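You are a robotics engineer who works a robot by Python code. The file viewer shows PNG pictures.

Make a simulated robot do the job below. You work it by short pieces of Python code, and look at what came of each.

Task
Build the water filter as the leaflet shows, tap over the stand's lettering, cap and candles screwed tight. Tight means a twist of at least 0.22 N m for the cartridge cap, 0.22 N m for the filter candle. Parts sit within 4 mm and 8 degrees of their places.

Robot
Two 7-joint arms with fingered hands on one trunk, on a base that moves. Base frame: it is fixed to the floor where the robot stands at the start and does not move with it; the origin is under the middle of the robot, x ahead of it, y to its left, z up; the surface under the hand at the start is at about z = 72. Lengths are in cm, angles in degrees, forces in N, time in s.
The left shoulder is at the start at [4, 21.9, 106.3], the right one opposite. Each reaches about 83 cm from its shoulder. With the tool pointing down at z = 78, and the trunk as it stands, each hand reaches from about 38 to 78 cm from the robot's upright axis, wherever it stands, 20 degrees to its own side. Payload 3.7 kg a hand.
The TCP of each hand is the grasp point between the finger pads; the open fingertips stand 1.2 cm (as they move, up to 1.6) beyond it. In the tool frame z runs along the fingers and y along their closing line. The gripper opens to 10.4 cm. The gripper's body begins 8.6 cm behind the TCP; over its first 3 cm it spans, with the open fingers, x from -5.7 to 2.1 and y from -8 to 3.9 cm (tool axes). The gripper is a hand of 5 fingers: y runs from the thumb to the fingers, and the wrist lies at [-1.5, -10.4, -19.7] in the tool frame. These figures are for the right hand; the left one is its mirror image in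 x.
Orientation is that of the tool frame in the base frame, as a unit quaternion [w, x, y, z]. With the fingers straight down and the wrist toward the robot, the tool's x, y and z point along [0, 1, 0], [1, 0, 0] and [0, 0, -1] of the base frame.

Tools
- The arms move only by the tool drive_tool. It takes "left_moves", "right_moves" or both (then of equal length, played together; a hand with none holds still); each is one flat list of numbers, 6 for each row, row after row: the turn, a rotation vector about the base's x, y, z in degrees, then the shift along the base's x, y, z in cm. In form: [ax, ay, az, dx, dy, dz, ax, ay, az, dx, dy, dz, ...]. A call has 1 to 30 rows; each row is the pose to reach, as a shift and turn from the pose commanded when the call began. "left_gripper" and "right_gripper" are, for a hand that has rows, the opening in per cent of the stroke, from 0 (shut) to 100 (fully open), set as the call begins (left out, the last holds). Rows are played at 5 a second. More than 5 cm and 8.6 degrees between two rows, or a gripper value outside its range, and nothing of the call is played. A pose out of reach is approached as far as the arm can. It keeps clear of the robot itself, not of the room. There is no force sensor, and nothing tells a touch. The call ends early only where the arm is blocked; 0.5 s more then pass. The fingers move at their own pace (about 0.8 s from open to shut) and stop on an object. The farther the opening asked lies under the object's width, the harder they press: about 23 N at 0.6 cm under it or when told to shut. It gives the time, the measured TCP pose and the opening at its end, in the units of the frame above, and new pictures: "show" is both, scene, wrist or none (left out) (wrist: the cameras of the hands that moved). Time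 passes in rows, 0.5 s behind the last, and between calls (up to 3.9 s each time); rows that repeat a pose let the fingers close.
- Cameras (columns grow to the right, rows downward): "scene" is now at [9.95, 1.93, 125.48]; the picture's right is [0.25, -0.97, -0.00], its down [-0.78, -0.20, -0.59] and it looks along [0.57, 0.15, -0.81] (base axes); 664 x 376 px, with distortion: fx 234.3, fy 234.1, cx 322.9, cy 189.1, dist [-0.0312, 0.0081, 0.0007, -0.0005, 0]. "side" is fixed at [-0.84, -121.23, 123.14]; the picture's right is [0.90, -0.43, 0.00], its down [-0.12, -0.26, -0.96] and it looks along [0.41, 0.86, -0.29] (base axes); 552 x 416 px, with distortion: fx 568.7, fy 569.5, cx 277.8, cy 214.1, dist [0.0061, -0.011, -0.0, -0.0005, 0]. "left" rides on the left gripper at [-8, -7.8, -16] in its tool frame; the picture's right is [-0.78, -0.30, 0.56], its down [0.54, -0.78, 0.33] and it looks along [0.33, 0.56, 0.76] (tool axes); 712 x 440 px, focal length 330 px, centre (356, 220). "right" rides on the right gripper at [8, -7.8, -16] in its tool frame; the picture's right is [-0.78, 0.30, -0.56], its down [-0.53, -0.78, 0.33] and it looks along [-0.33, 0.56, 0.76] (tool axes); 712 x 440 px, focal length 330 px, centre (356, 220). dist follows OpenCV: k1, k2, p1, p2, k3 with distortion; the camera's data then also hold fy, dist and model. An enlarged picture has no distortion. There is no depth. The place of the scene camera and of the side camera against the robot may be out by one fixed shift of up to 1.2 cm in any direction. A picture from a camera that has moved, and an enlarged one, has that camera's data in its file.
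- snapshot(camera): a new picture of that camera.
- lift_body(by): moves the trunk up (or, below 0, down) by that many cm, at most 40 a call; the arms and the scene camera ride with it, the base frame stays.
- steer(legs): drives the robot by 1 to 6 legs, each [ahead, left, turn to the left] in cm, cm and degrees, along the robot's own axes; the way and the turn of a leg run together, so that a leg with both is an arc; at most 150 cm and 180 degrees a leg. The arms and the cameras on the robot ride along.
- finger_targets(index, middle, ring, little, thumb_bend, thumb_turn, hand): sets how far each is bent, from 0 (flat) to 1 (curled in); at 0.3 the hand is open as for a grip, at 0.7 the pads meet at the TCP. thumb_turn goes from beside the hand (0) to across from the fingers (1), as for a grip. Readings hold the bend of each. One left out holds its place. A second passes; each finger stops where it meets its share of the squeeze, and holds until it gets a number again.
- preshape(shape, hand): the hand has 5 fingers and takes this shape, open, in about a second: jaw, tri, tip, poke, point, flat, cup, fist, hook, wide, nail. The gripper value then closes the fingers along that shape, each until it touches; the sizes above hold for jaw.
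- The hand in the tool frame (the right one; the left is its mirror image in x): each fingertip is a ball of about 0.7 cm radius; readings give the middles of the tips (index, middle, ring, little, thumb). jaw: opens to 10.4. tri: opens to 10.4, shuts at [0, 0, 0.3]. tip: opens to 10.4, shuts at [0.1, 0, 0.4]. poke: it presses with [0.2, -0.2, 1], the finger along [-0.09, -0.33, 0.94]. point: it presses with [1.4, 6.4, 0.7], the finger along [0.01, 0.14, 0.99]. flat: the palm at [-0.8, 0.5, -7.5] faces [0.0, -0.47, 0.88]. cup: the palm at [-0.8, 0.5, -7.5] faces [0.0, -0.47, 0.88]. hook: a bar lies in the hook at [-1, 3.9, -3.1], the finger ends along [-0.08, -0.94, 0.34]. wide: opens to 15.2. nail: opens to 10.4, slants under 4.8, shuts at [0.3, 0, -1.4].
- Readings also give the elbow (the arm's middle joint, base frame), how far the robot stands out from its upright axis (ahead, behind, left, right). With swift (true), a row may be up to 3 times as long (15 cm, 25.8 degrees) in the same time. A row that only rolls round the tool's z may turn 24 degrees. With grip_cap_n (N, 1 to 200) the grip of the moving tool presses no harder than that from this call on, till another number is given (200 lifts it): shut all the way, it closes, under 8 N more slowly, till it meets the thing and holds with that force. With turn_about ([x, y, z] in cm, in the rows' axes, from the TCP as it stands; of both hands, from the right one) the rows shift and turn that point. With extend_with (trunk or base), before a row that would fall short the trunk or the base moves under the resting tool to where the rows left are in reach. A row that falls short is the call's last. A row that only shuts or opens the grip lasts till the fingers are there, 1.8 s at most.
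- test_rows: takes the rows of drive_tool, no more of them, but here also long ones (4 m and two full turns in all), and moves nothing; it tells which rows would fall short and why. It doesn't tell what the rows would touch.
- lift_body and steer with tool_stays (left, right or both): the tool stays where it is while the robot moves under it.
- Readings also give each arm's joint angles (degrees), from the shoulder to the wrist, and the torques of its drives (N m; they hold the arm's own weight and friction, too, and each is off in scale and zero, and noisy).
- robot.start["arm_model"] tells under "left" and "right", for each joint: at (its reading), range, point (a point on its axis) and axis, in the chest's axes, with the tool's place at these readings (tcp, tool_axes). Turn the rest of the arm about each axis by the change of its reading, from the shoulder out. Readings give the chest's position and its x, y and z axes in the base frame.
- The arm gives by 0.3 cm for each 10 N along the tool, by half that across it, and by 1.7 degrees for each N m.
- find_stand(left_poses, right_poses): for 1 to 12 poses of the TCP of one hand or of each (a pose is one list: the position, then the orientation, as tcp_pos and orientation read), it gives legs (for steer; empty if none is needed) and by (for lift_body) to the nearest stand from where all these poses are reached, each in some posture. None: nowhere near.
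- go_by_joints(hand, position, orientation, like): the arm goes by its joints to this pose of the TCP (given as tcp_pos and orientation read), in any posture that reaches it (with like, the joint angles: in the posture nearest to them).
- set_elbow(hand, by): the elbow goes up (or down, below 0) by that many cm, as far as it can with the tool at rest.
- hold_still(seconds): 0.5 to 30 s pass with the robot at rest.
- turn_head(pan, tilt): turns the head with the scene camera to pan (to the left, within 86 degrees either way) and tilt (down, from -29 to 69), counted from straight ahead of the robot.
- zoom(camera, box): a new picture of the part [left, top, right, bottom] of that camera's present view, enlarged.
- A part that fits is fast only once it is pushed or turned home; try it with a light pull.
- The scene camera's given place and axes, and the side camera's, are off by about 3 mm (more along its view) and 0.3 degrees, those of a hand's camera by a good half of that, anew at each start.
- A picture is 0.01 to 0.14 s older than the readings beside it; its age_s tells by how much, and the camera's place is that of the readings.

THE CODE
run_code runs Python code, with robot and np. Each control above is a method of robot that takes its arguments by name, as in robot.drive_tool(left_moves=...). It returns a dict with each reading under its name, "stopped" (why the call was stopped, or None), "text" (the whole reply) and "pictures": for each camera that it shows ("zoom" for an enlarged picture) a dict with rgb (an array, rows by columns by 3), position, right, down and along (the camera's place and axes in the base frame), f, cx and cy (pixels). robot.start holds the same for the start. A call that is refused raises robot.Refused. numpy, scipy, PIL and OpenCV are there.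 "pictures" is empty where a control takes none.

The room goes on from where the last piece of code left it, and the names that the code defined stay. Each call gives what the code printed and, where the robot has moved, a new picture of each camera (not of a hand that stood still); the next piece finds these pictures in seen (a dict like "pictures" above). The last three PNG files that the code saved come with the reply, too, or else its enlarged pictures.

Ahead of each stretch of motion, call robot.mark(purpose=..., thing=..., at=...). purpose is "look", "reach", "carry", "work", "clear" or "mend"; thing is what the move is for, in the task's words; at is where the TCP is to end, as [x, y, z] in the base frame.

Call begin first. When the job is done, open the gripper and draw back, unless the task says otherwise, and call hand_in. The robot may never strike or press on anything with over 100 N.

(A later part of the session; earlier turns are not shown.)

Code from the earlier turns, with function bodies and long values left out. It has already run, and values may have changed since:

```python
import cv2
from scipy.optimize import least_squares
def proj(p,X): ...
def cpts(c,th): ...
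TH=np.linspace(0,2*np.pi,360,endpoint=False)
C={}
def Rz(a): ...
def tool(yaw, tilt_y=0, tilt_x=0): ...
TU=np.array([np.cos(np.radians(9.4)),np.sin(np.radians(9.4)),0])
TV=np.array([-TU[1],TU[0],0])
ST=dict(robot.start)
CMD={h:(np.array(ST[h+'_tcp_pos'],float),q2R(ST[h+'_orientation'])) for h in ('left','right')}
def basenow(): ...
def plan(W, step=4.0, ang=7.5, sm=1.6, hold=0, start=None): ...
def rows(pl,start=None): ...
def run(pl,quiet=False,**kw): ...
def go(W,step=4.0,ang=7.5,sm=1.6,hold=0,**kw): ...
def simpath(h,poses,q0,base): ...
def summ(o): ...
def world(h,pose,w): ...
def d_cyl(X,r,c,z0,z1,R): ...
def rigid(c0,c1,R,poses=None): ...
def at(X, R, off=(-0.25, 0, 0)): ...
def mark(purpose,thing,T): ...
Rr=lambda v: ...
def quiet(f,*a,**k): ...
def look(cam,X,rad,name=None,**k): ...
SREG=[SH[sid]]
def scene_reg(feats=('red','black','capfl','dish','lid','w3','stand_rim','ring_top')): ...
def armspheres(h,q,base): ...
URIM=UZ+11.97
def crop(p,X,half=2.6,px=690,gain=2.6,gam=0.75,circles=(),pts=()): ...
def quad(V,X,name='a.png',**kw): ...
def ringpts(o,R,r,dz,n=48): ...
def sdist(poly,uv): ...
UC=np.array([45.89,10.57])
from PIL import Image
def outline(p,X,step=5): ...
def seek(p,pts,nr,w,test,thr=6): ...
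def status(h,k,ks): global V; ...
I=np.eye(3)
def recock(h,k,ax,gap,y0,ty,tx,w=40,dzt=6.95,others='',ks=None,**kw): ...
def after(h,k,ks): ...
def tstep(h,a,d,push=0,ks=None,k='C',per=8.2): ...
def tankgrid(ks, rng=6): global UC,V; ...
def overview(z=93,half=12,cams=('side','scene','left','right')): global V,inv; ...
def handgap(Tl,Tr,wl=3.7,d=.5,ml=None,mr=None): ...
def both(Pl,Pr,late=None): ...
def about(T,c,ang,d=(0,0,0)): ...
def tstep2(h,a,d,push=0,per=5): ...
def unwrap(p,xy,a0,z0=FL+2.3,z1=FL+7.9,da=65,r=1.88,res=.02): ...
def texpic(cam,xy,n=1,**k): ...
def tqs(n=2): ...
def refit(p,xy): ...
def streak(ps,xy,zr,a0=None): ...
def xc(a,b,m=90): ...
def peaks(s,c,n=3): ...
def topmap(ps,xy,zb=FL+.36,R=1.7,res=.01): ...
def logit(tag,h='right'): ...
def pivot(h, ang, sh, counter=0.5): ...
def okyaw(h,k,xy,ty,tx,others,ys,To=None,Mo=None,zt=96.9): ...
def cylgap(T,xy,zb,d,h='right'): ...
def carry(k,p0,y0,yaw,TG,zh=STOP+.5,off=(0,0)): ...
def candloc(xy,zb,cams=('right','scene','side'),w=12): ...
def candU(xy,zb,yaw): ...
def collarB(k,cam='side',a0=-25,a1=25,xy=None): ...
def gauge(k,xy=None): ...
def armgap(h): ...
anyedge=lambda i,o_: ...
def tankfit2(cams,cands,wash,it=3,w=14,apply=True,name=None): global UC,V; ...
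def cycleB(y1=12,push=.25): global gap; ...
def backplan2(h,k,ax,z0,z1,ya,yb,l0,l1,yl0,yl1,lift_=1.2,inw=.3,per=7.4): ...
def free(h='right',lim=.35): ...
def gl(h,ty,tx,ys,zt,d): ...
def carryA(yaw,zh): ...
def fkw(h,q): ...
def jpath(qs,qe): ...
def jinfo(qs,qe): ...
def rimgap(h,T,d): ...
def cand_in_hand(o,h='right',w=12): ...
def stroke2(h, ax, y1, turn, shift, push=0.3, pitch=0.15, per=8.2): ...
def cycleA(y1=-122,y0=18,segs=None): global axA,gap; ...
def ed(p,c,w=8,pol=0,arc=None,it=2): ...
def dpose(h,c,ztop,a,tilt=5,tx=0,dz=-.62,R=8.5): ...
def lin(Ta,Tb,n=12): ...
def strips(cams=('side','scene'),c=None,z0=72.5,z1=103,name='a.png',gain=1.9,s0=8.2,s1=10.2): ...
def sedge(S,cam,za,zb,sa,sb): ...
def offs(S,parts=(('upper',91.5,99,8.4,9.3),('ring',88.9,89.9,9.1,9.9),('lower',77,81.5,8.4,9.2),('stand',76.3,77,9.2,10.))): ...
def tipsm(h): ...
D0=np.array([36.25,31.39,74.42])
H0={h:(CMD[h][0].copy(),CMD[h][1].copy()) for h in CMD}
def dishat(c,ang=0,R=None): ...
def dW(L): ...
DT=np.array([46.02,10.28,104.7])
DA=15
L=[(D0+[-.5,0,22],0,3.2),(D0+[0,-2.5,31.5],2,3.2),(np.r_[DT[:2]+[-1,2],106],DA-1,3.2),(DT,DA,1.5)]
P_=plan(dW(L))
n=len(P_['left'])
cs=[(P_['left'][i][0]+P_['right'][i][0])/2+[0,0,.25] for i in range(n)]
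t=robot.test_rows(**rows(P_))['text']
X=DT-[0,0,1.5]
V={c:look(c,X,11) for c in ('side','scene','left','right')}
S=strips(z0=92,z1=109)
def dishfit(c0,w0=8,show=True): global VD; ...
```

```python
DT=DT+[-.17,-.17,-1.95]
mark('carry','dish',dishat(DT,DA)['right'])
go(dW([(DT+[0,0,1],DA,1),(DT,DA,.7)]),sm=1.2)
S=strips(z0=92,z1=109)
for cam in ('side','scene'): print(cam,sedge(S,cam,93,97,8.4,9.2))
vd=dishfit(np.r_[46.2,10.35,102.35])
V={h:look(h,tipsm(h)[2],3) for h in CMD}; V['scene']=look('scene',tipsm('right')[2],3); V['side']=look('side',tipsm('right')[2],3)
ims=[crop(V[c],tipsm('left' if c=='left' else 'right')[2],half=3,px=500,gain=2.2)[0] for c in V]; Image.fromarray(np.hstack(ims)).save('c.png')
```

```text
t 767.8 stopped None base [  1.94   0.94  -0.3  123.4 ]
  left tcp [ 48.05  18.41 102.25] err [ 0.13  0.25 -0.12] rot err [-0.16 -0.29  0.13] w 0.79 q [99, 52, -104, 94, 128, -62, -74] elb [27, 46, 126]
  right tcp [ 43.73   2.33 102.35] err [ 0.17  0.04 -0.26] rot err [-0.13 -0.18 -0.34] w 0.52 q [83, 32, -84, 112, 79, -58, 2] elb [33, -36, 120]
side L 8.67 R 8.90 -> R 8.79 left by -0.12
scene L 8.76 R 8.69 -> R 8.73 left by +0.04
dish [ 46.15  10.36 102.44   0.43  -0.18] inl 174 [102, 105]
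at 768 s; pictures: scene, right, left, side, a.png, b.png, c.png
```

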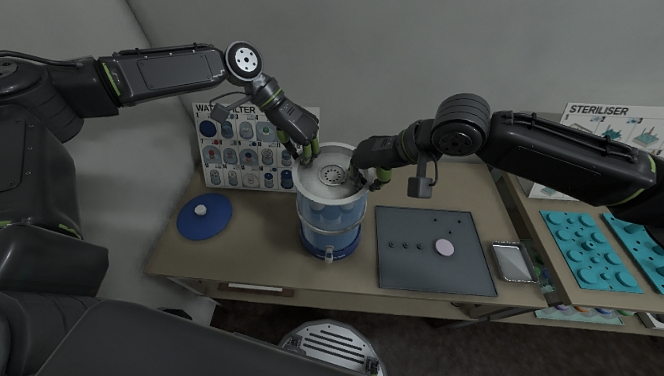

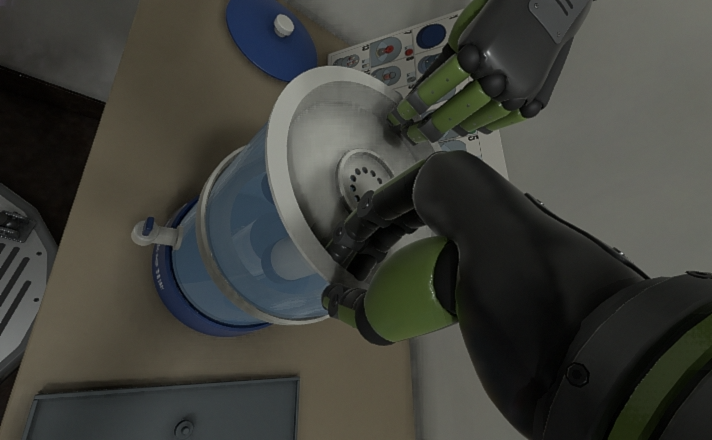

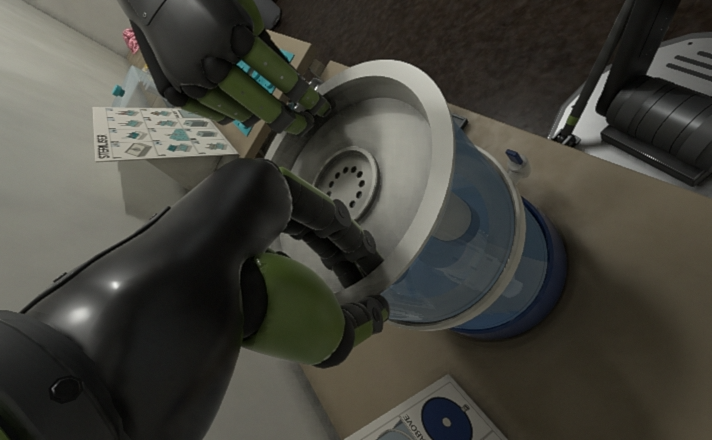

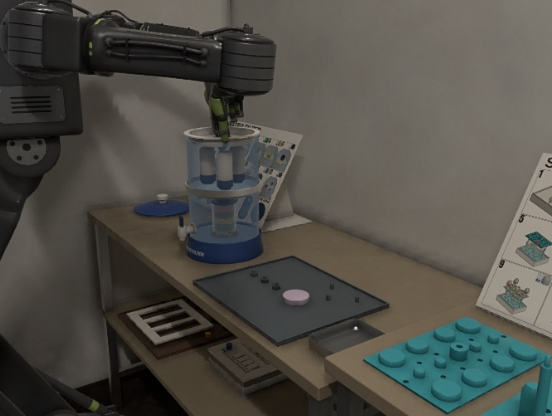

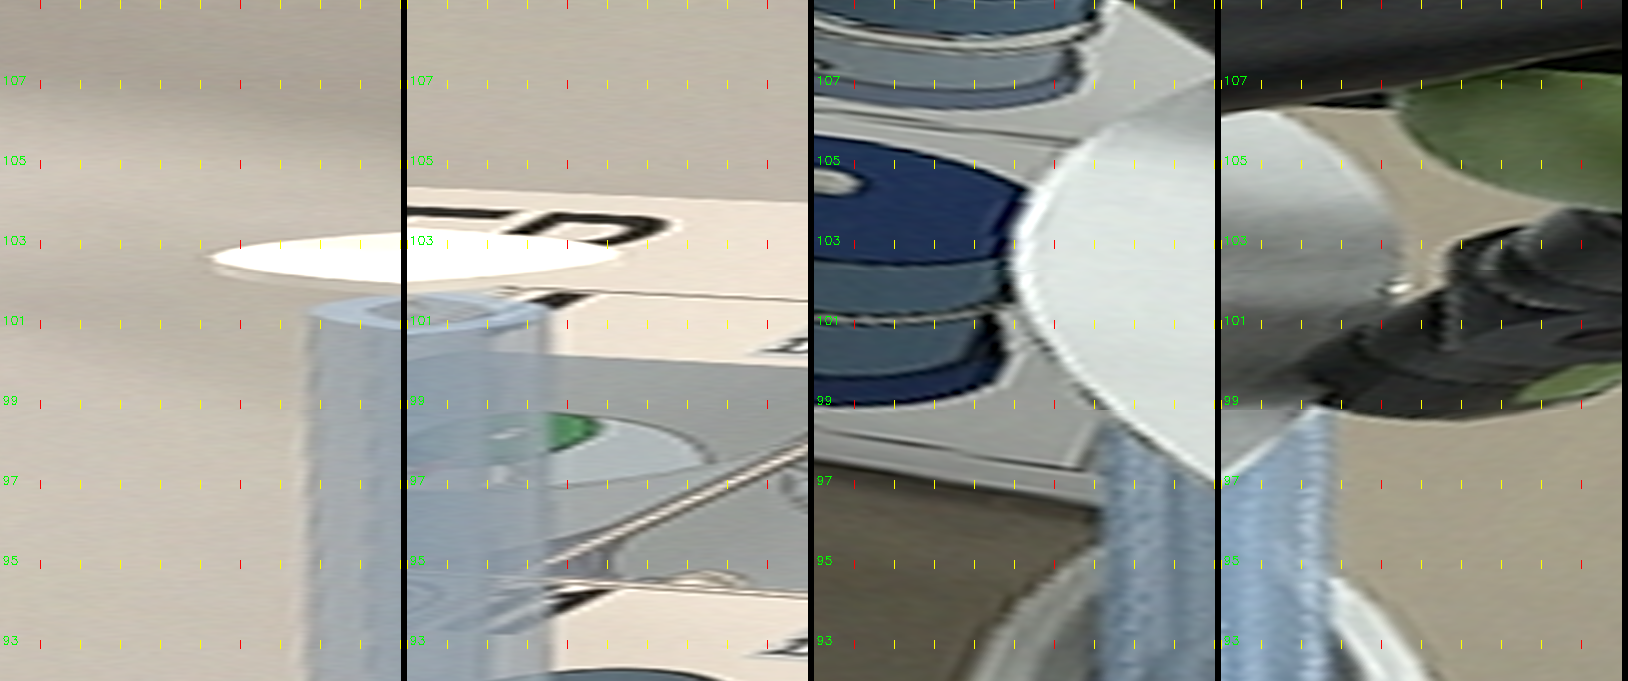

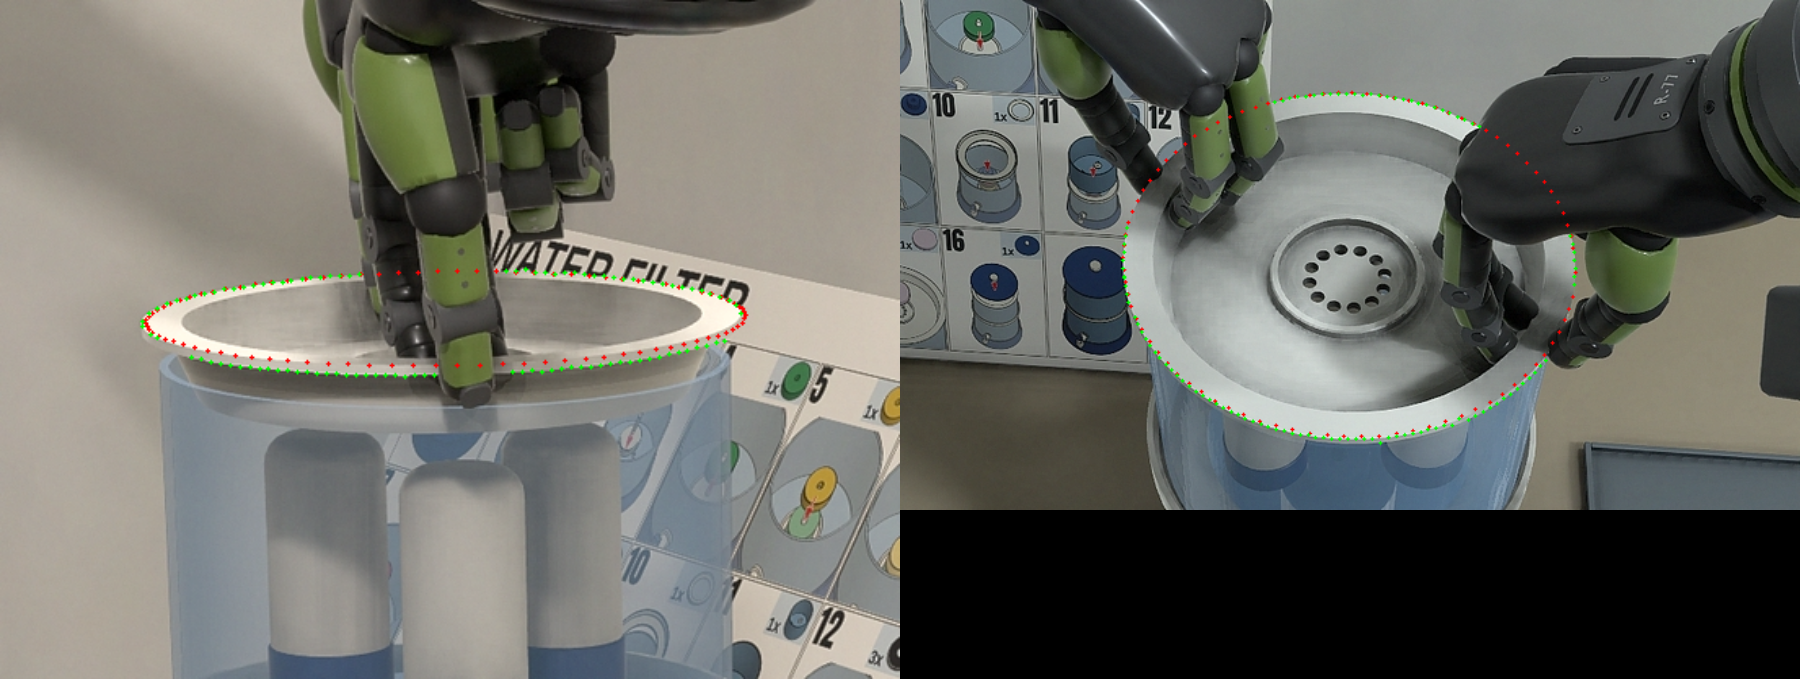

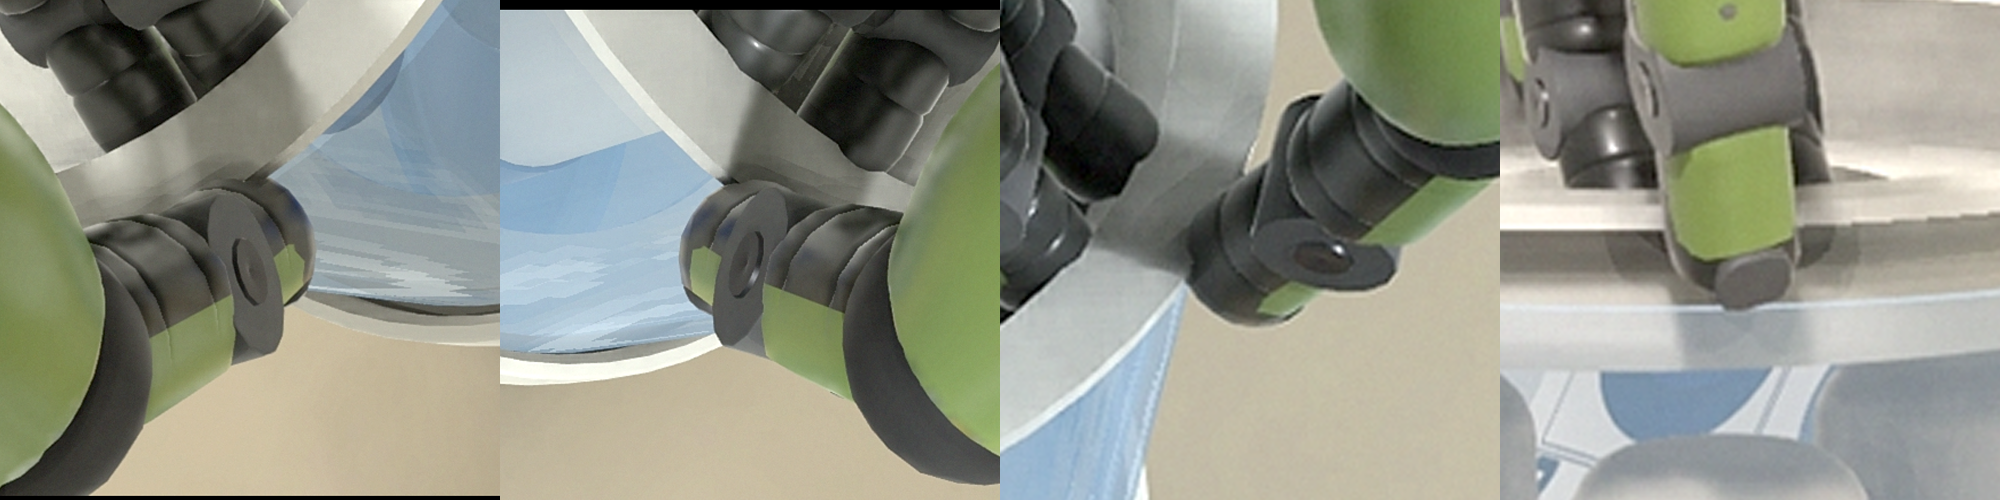

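```python
DT=DT+[0,-.02,-1.17]
mark('carry','dish',dishat(DT,DA)['right'])
go(dW([(DT,DA,.5)]),sm=1.2)
S=strips(z0=86,z1=106)
for cam in ('side','scene'): print(cam,sedge(S,cam,93,97,8.4,9.2),'| ring',sedge(S,cam,88.9,89.9,9.1,9.9))
vd=dishfit(np.r_[46.15,10.35,101.35])
for h in CMD: print(np.array(ST[h+'_fingertips'])[[0,1,4]].tolist())
```

```text
t 769.7 stopped None base [  1.93   0.93  -0.3  123.44]
  left tcp [ 47.97  18.33 101.13] err [ 0.05  0.19 -0.07] rot err [-0.27 -0.27  0.12] w 0.79 q [98, 52, -106, 94, 129, -61, -75] elb [27, 46, 126]
  right tcp [ 43.7    2.23 101.27] err [ 0.14 -0.04 -0.17] rot err [-0.13 -0.18 -0.34] w 0.58 q [82, 32, -84, 112, 77, -57, 2] elb [33, -36, 119]
side L 8.67 R 8.89 -> R 8.79 left by -0.11 | ring L 9.27 R 9.88 -> R 9.57 left by -0.30
scene L 8.64 R 8.68 -> R 8.66 left by -0.02 | ring L 9.51 R 9.31 -> R 9.41 left by +0.10
dish [ 46.07  10.27 101.34   0.21   0.02] inl 170 [98, 106]
[[-0.7, 0.98, 0.42], [0.81, 0.92, 0.39], [0.04, -1.34, 0.32]]
[[0.83, 0.86, 0.36], [-0.9, 0.94, 0.39], [-0.12, -1.28, 0.29]]
at 770 s; pictures: scene, right, left, side, a.png, b.png
```

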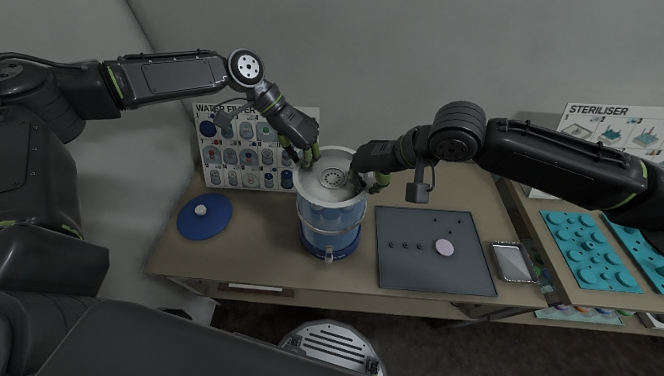

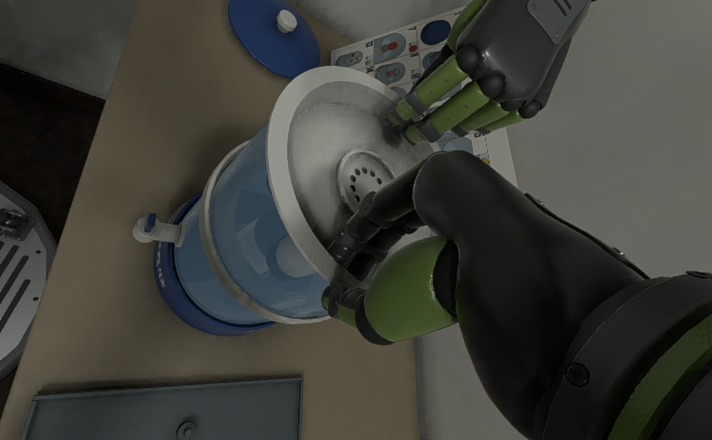

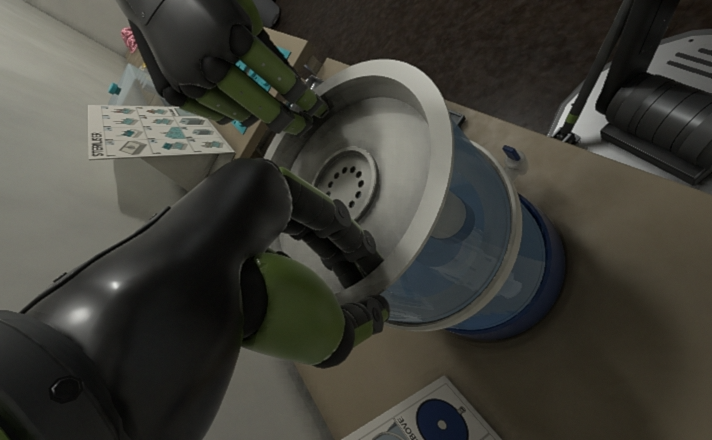

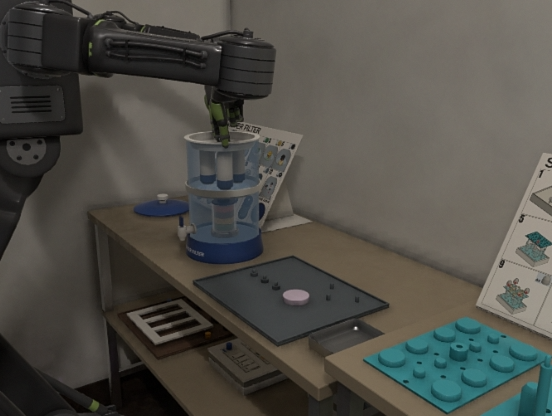

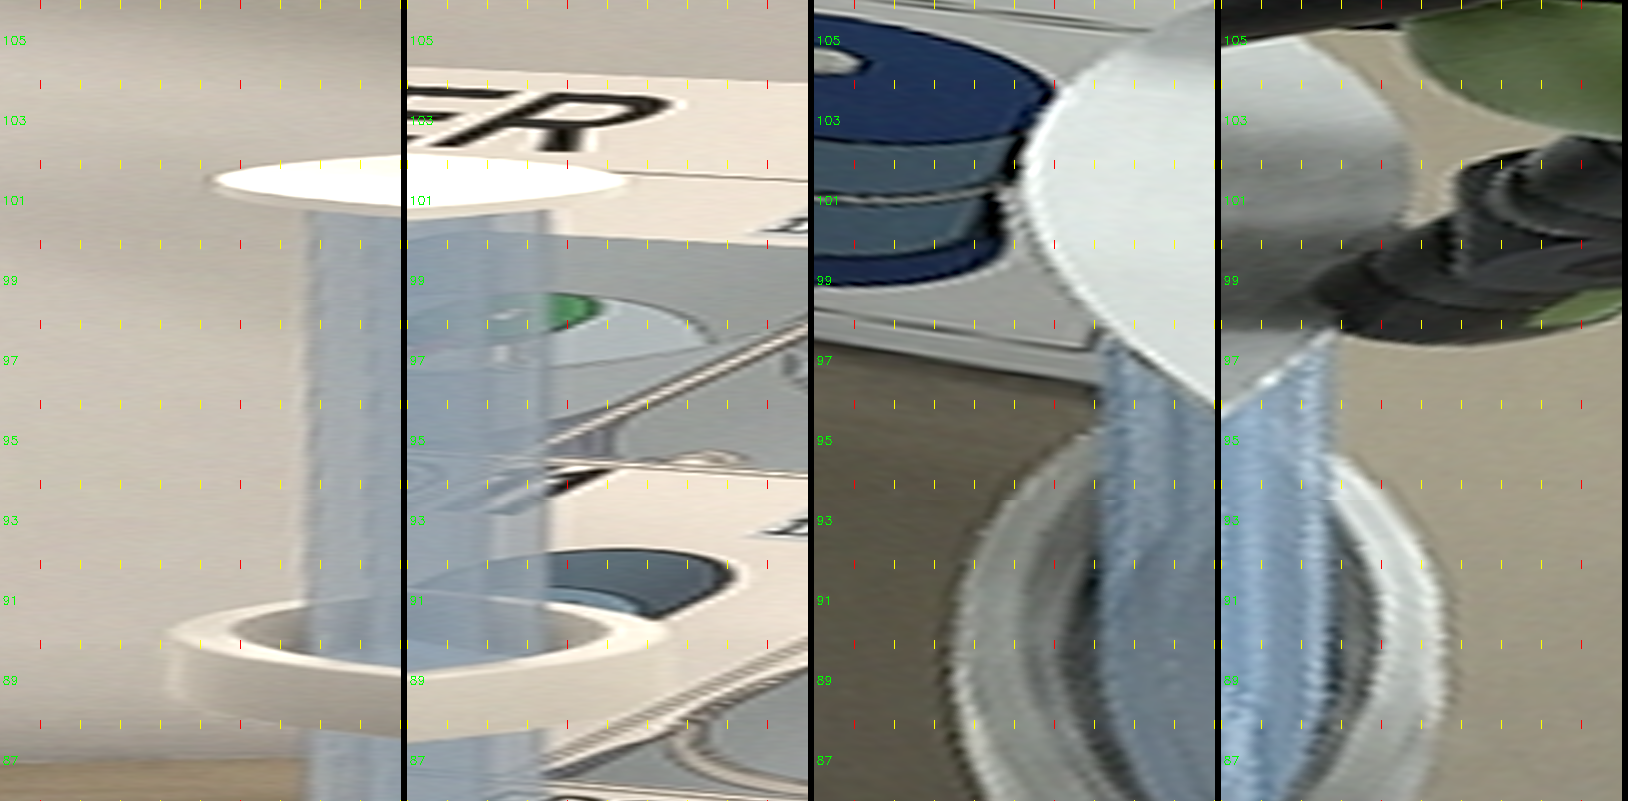

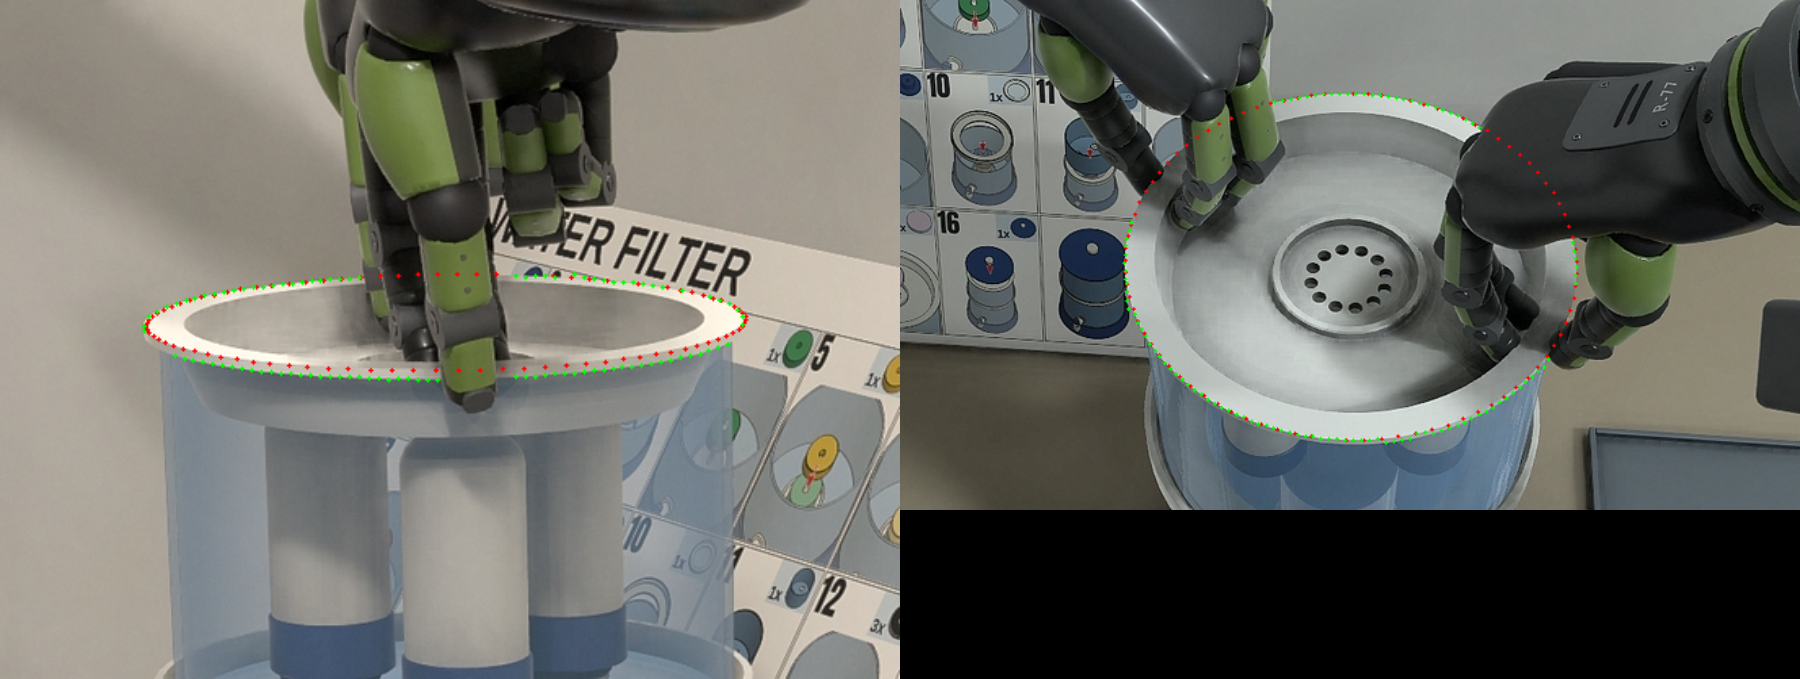

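```python
Xp=np.array([48.23,-25.27,73.5]); Xk=np.array([40.8,53.2,76.])
Vp={c:look(c,Xp,5) for c in ('side','scene')}; Vk={c:look(c,Xk,5) for c in ('side','scene')}; Vl={c:look(c,np.array([40.9,53.5,74]),11) for c in ('side','scene','right')}
cp=C['pad']; ck=C['knob']
ims=[crop(Vp[c],Xp,half=4,px=690,gain=1.8,gam=.9,circles=[cpts(cp,TH[::6]),cpts([cp[0],cp[1],72.72,2.7],TH[::6])])[0] for c in Vp]
ims2=[crop(Vk[c],Xk,half=4,px=690,gain=1.8,gam=.9,circles=[cpts(ck,TH[::6])])[0] for c in Vk]
Image.fromarray(np.vstack([np.hstack(ims),np.hstack(ims2)])).save('a.png')
ims=[crop(Vl[c],np.array([40.9,53.5,74]),half=10.5,px=900,gain=2.2,gam=.8,circles=[cpts(C['lid'],TH[::6])])[0] for c in ('side','right')]
Image.fromarray(np.hstack(ims)).save('b.png')
```

```text
at 770 s; pictures: a.png, b.png
```

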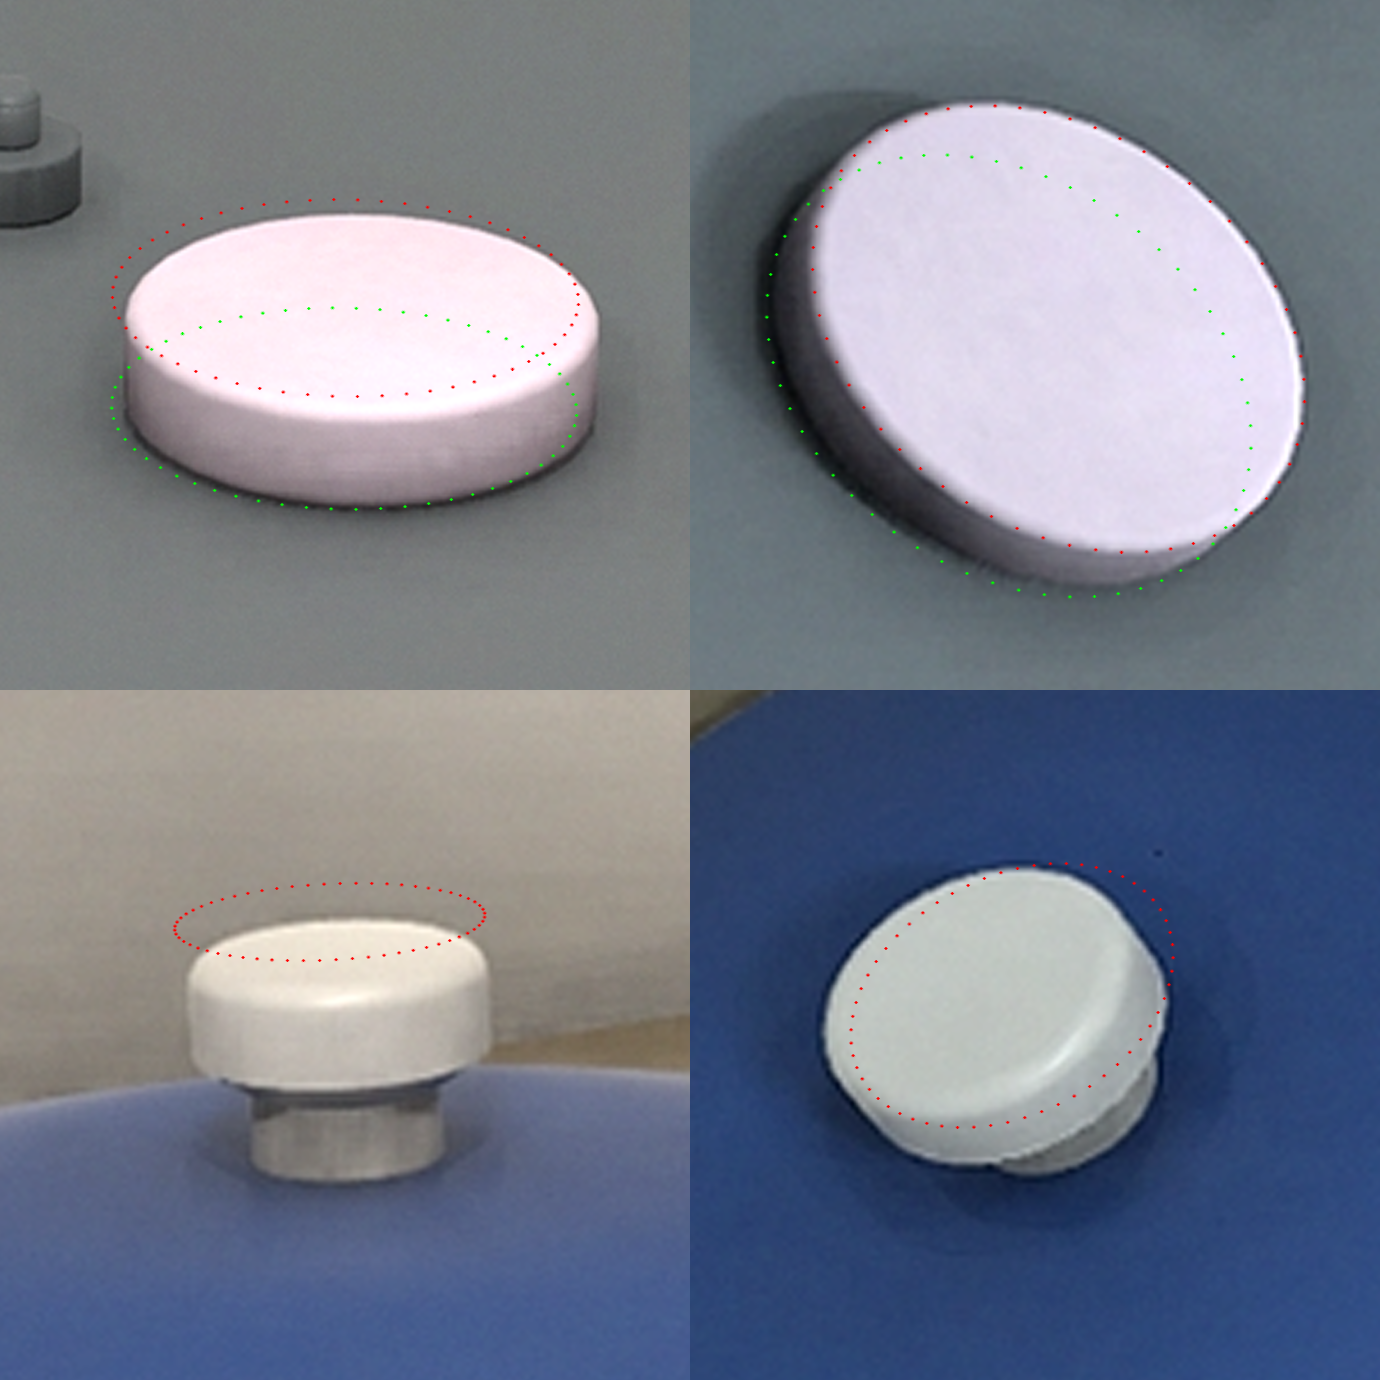

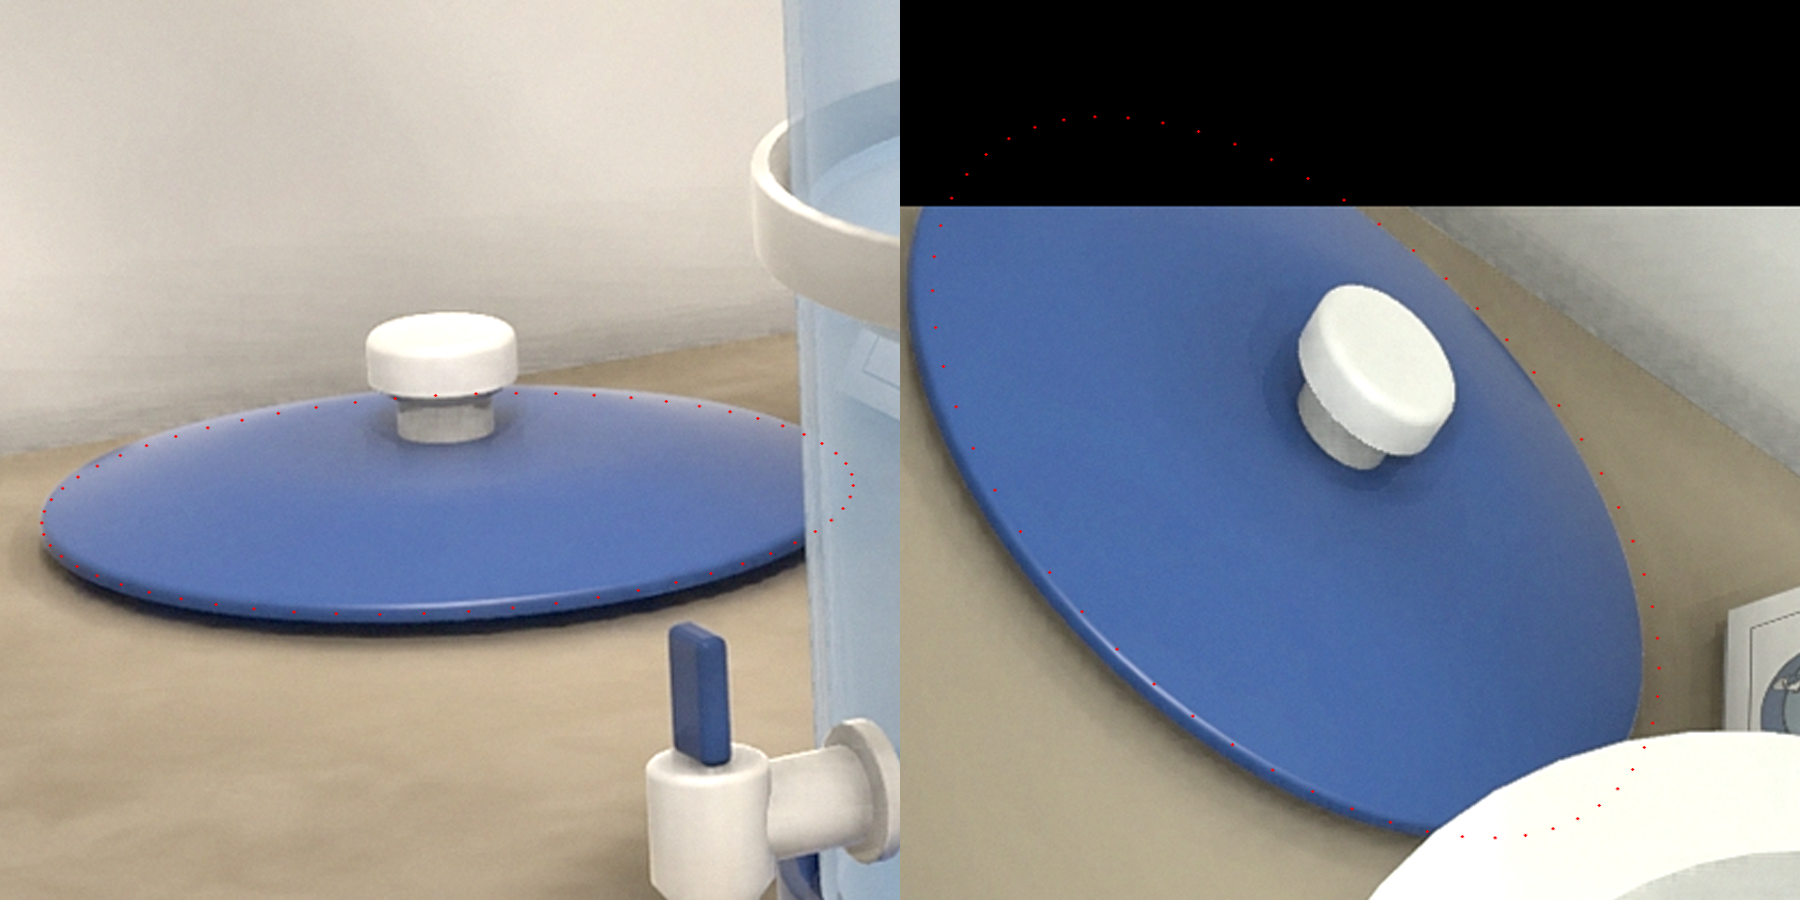

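```python
def solid(o,prof,R=I,n=120): return np.vstack([ringpts(np.array(o,float),R,r,dz,n) for r,dz in prof])
def solidfit(Vs,v0,model,test,ws=(16,6,3),xs=None,zb=None,name=None,step=5,prior=None):
    v=np.array(v0,float); zb=zb or {}
    for w in ws:
        D=[]
        for c,p in Vs.items():
            e=seek(p,*outline(p,model(v)+[0,0,zb.get(c,0)],step),w,test,4)
            if len(e)>5: D.append((c,p,e))
        f=lambda v:np.concatenate([sdist(proj(p,model(v)+[0,0,zb.get(c,0)]),e) for c,p,e in D]+([] if prior is None else [(v-np.array(v0))/np.array(prior)]))
        s=least_squares(f,v,loss='cauchy',f_scale=max(.8,w/5),x_scale=.1 if xs is None else xs); v=s.x
    print(v.round(2),'inl %d/%d'%((np.abs(s.fun)<1.2).sum(),len(s.fun)),[(d[0],len(d[2])) for d in D])
    if name:
        ims=[]
        for c,p,e in D:
            X=model(v)+[0,0,zb.get(c,0)]; q=proj(p,X); lo,hi=q.min(0),q.max(0); m=(lo+hi)/2; k=560/(hi-lo).max()
            im=cv2.warpAffine((255*np.clip(p['rgb']*1.8/255.,0,1)**.85).astype(np.uint8),np.array([[k,0,330-k*m[0]+(k-1)/2],[0,k,330-k*m[1]+(k-1)/2]]),(660,660),flags=cv2.INTER_CUBIC)
            for a in (outline(p,X,8/k)[0]-m)*k+330: cv2.circle(im,(int(a[0]),int(a[1])),1,(255,0,0),-1)
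            for a in (e-m)*k+330: cv2.circle(im,(int(a[0]),int(a[1])),1,(0,255,0),-1)
            ims.append(im)
        Image.fromarray(np.hstack(ims)).save(name)
    return v
padm=lambda v:solid(v[:3],[(v[3]-.15,0),(v[3]-.04,-.04),(v[3],-.15),(v[3],-v[4]+.1),(v[3]-.1,-v[4])])
pinkin=lambda i,o:(i[:,0]-i[:,1])-(o[:,0]-o[:,1])>2
vp=solidfit(Vp,[48.42,-25.38,73.92,2.74,1.2],padm,pinkin,ws=(10,4,3),name='a.png')
knm=lambda v:solid(v[:3],[(v[3]-.3,0),(v[3]-.09,-.09),(v[3],-.3),(v[3],-v[4])])
vk=solidfit(Vk,[40.7,53.2,77.1,1.7,1.15],knm,lambda i,o:i.sum(1)>o.sum(1)+15,ws=(14,6,3),name='b.png')
lidm=lambda v:solid(v[:3],[(v[3],0),(v[3],.2),(v[3]-.1,.3)],n=200)
vl=solidfit({c:Vl[c] for c in ('side','scene')},[40.7,53.3,72.9,9.25],lidm,lambda i,o:(i[:,2]-i[:,0])-(o[:,2]-o[:,0])>12,ws=(12,5,3),name='c.png')
```

```text
[ 48.39 -25.36  73.98   2.7    1.24] inl 129/136 [('side', 84), ('scene', 52)]
[40.85 53.64 76.9   1.7   1.21] inl 77/77 [('side', 36), ('scene', 41)]
[40.96 53.85 72.54  9.27] inl 238/309 [('side', 129), ('scene', 180)]
at 770 s; pictures: a.png, b.png, c.png
```

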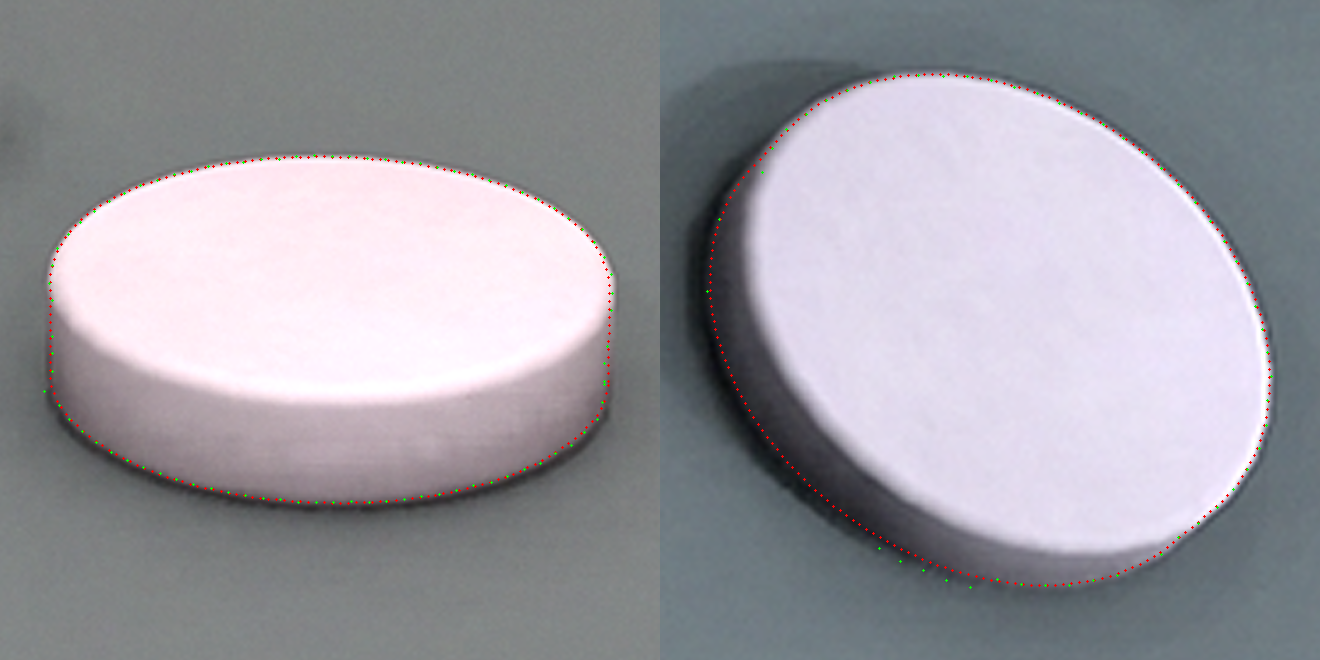

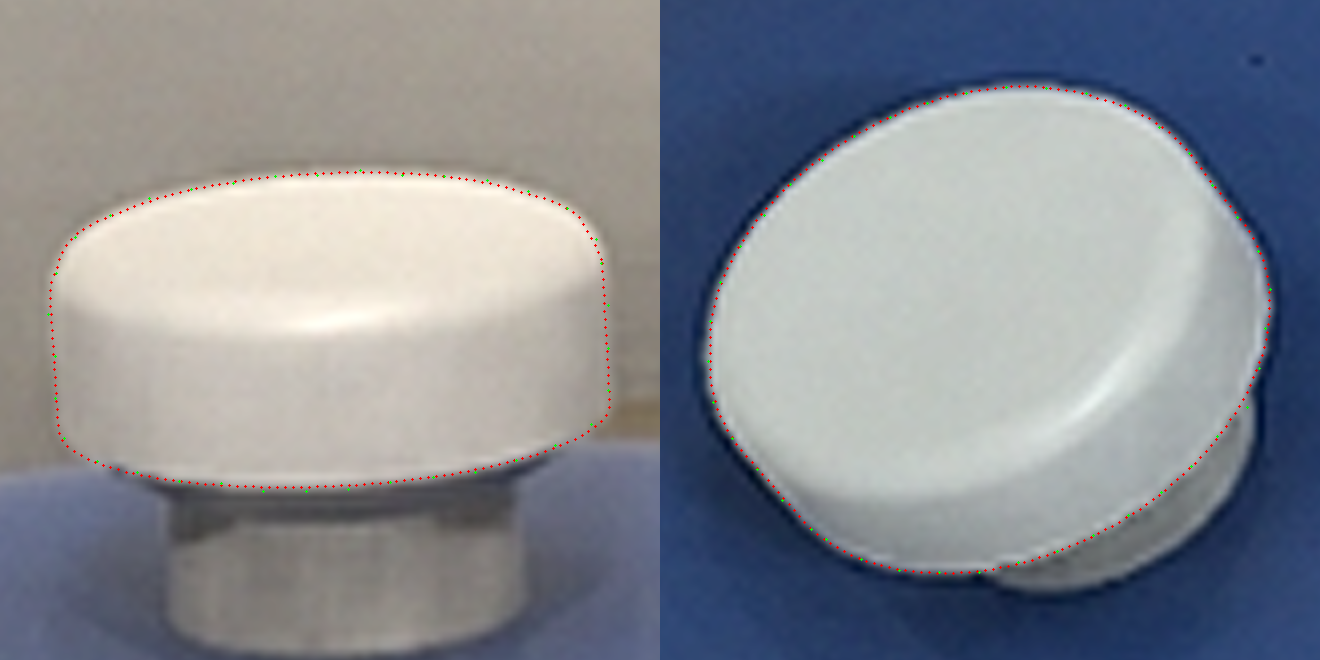

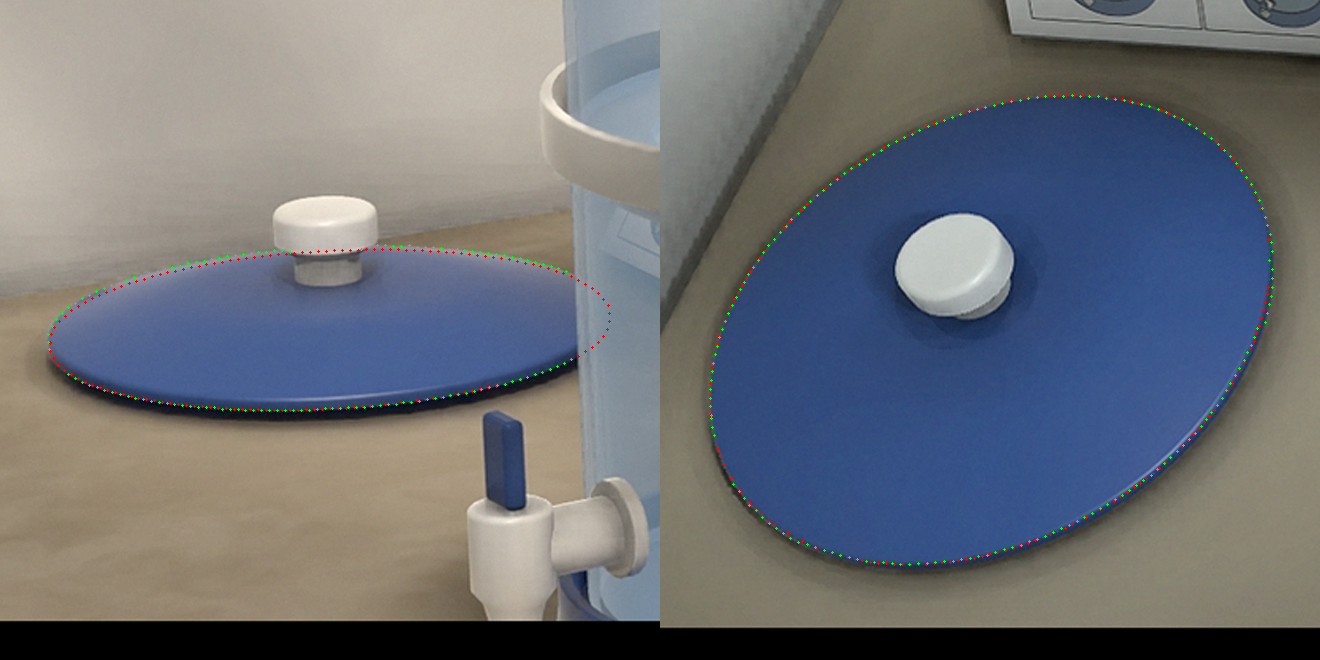

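```python
UC=np.array([46.03,10.3]); PC=np.array([48.39,-25.36,73.96]); KC=np.array([40.85,53.6,77.0])
def cgrip(c,ztip,yaw,ty=0,tx=0): return at(np.r_[c[:2],ztip],tool(yaw,ty,tx),(0,0,.35))
GP=cgrip(PC,73.6,48); GK=cgrip(KC,KC[2]-.75,8)
Tl,Tr=CMD['left'],CMD['right']
Wl=[(Tl[0]+[0,0,.1],Tl[1],.05),(Tl[0]+[0,0,5],Tl[1],2.2),(np.array([44,34,106.]),tool(-62)),(np.array([41,50,96.]),tool(-8)),(GK[0]+[0,0,5.5],GK[1])]
Wr=[(Tr[0]+[0,0,.1],Tr[1],.05),(Tr[0]+[0,0,5],Tr[1],2.2),(np.array([45.5,-13,105.]),tool(64)),(np.array([48,-24,94.]),tool(52)),(GP[0]+[0,0,5],GP[1])]
P_=plan({'left':Wl,'right':Wr},sm=1.4); print(len(P_['left'])); print(robot.test_rows(**rows(P_))['text'][:200])
b=basenow()
for h in CMD:
    o=simpath(h,P_[h]+[GK if h=='left' else GP],np.array(ST[h+'_joint angles']),b); print(h,summ(o),[x[0].round().astype(int).tolist() for x in o[::4]],o[-1][0].round())
    print('  hand gap',[round(float(d_cyl(*world(h,T,7),UC,60,101.4,9.3)),1) for T in P_[h]])
    print('  v max',max(float((world(h,T,7)[0]@TV+world(h,T,7)[1]).max()) for T in P_[h]),'u max',max(float((world(h,T,7)[0]@TU+world(h,T,7)[1]).max()) for T in P_[h]))
Image.fromarray(np.zeros((8,8,3),np.uint8)).save('a.png')
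```

```text
23
every row is in reach
left fingertips at the last pose, as now bent (base frame): [[41.9, 53.2, 81.7], [41.7, 54.8, 81.7], [40.1, 56.3, 88.7], [39.9, 57.4, 89.2], [39.6, 53.6, 81.8]]
right fingertips 
left err 0.00 margin 35 elbow 84..107 v 41..53 z>117 [[86, 52, -89, 94, 119, -68, -69], [77, 51, -68, 95, 113, -80, -62], [69, 71, -60, 103, 111, -74, -46], [57, 89, -58, 107, 109, -58, -34], [49, 99, -65, 107, 99, -36, -13], [35, 93, -71, 99, 66, -19, 28]] [ 24.  80. -69.  85.  39. -12.  55.]
  hand gap [-0.8, -0.8, -0.6, 1.3, 3.1, 3.6, 3.6, 4.2, 5.9, 8.3, 10.6, 12.7, 14.7, 17.0, 19.3, 21.8, 24.3, 26.5, 25.9, 25.2, 24.9, 25.1, 25.2]
  v max 52.462049192022654 u max 58.49472623512107
right err 0.00 margin 29 elbow 80..114 v -51..-41 z>106 [[79, 32, -82, 111, 77, -59, 1], [81, 31, -75, 112, 81, -65, 1], [77, 48, -71, 115, 87, -65, -4], [69, 59, -67, 113, 88, -62, -11], [57, 64, -64, 108, 86, -55, -17], [41, 60, -62, 96, 81, -42, -25]] [ 32.  50. -60.  80.  82. -35. -37.]
  hand gap [-0.7, -0.7, -0.4, 1.5, 3.3, 3.7, 3.4, 3.8, 5.4, 7.7, 9.7, 11.0, 12.3, 13.7, 15.1, 16.6, 18.2, 19.7, 20.6, 21.0, 21.4, 21.7, 21.9]
  v max 0.5611656472744552 u max 50.727000364480766
at 770 s; pictures: scene, side, a.png
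```

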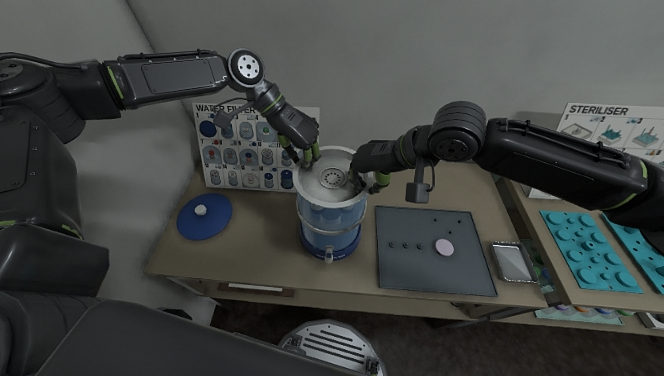

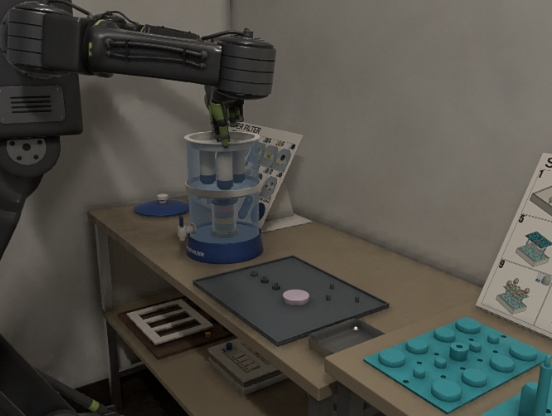

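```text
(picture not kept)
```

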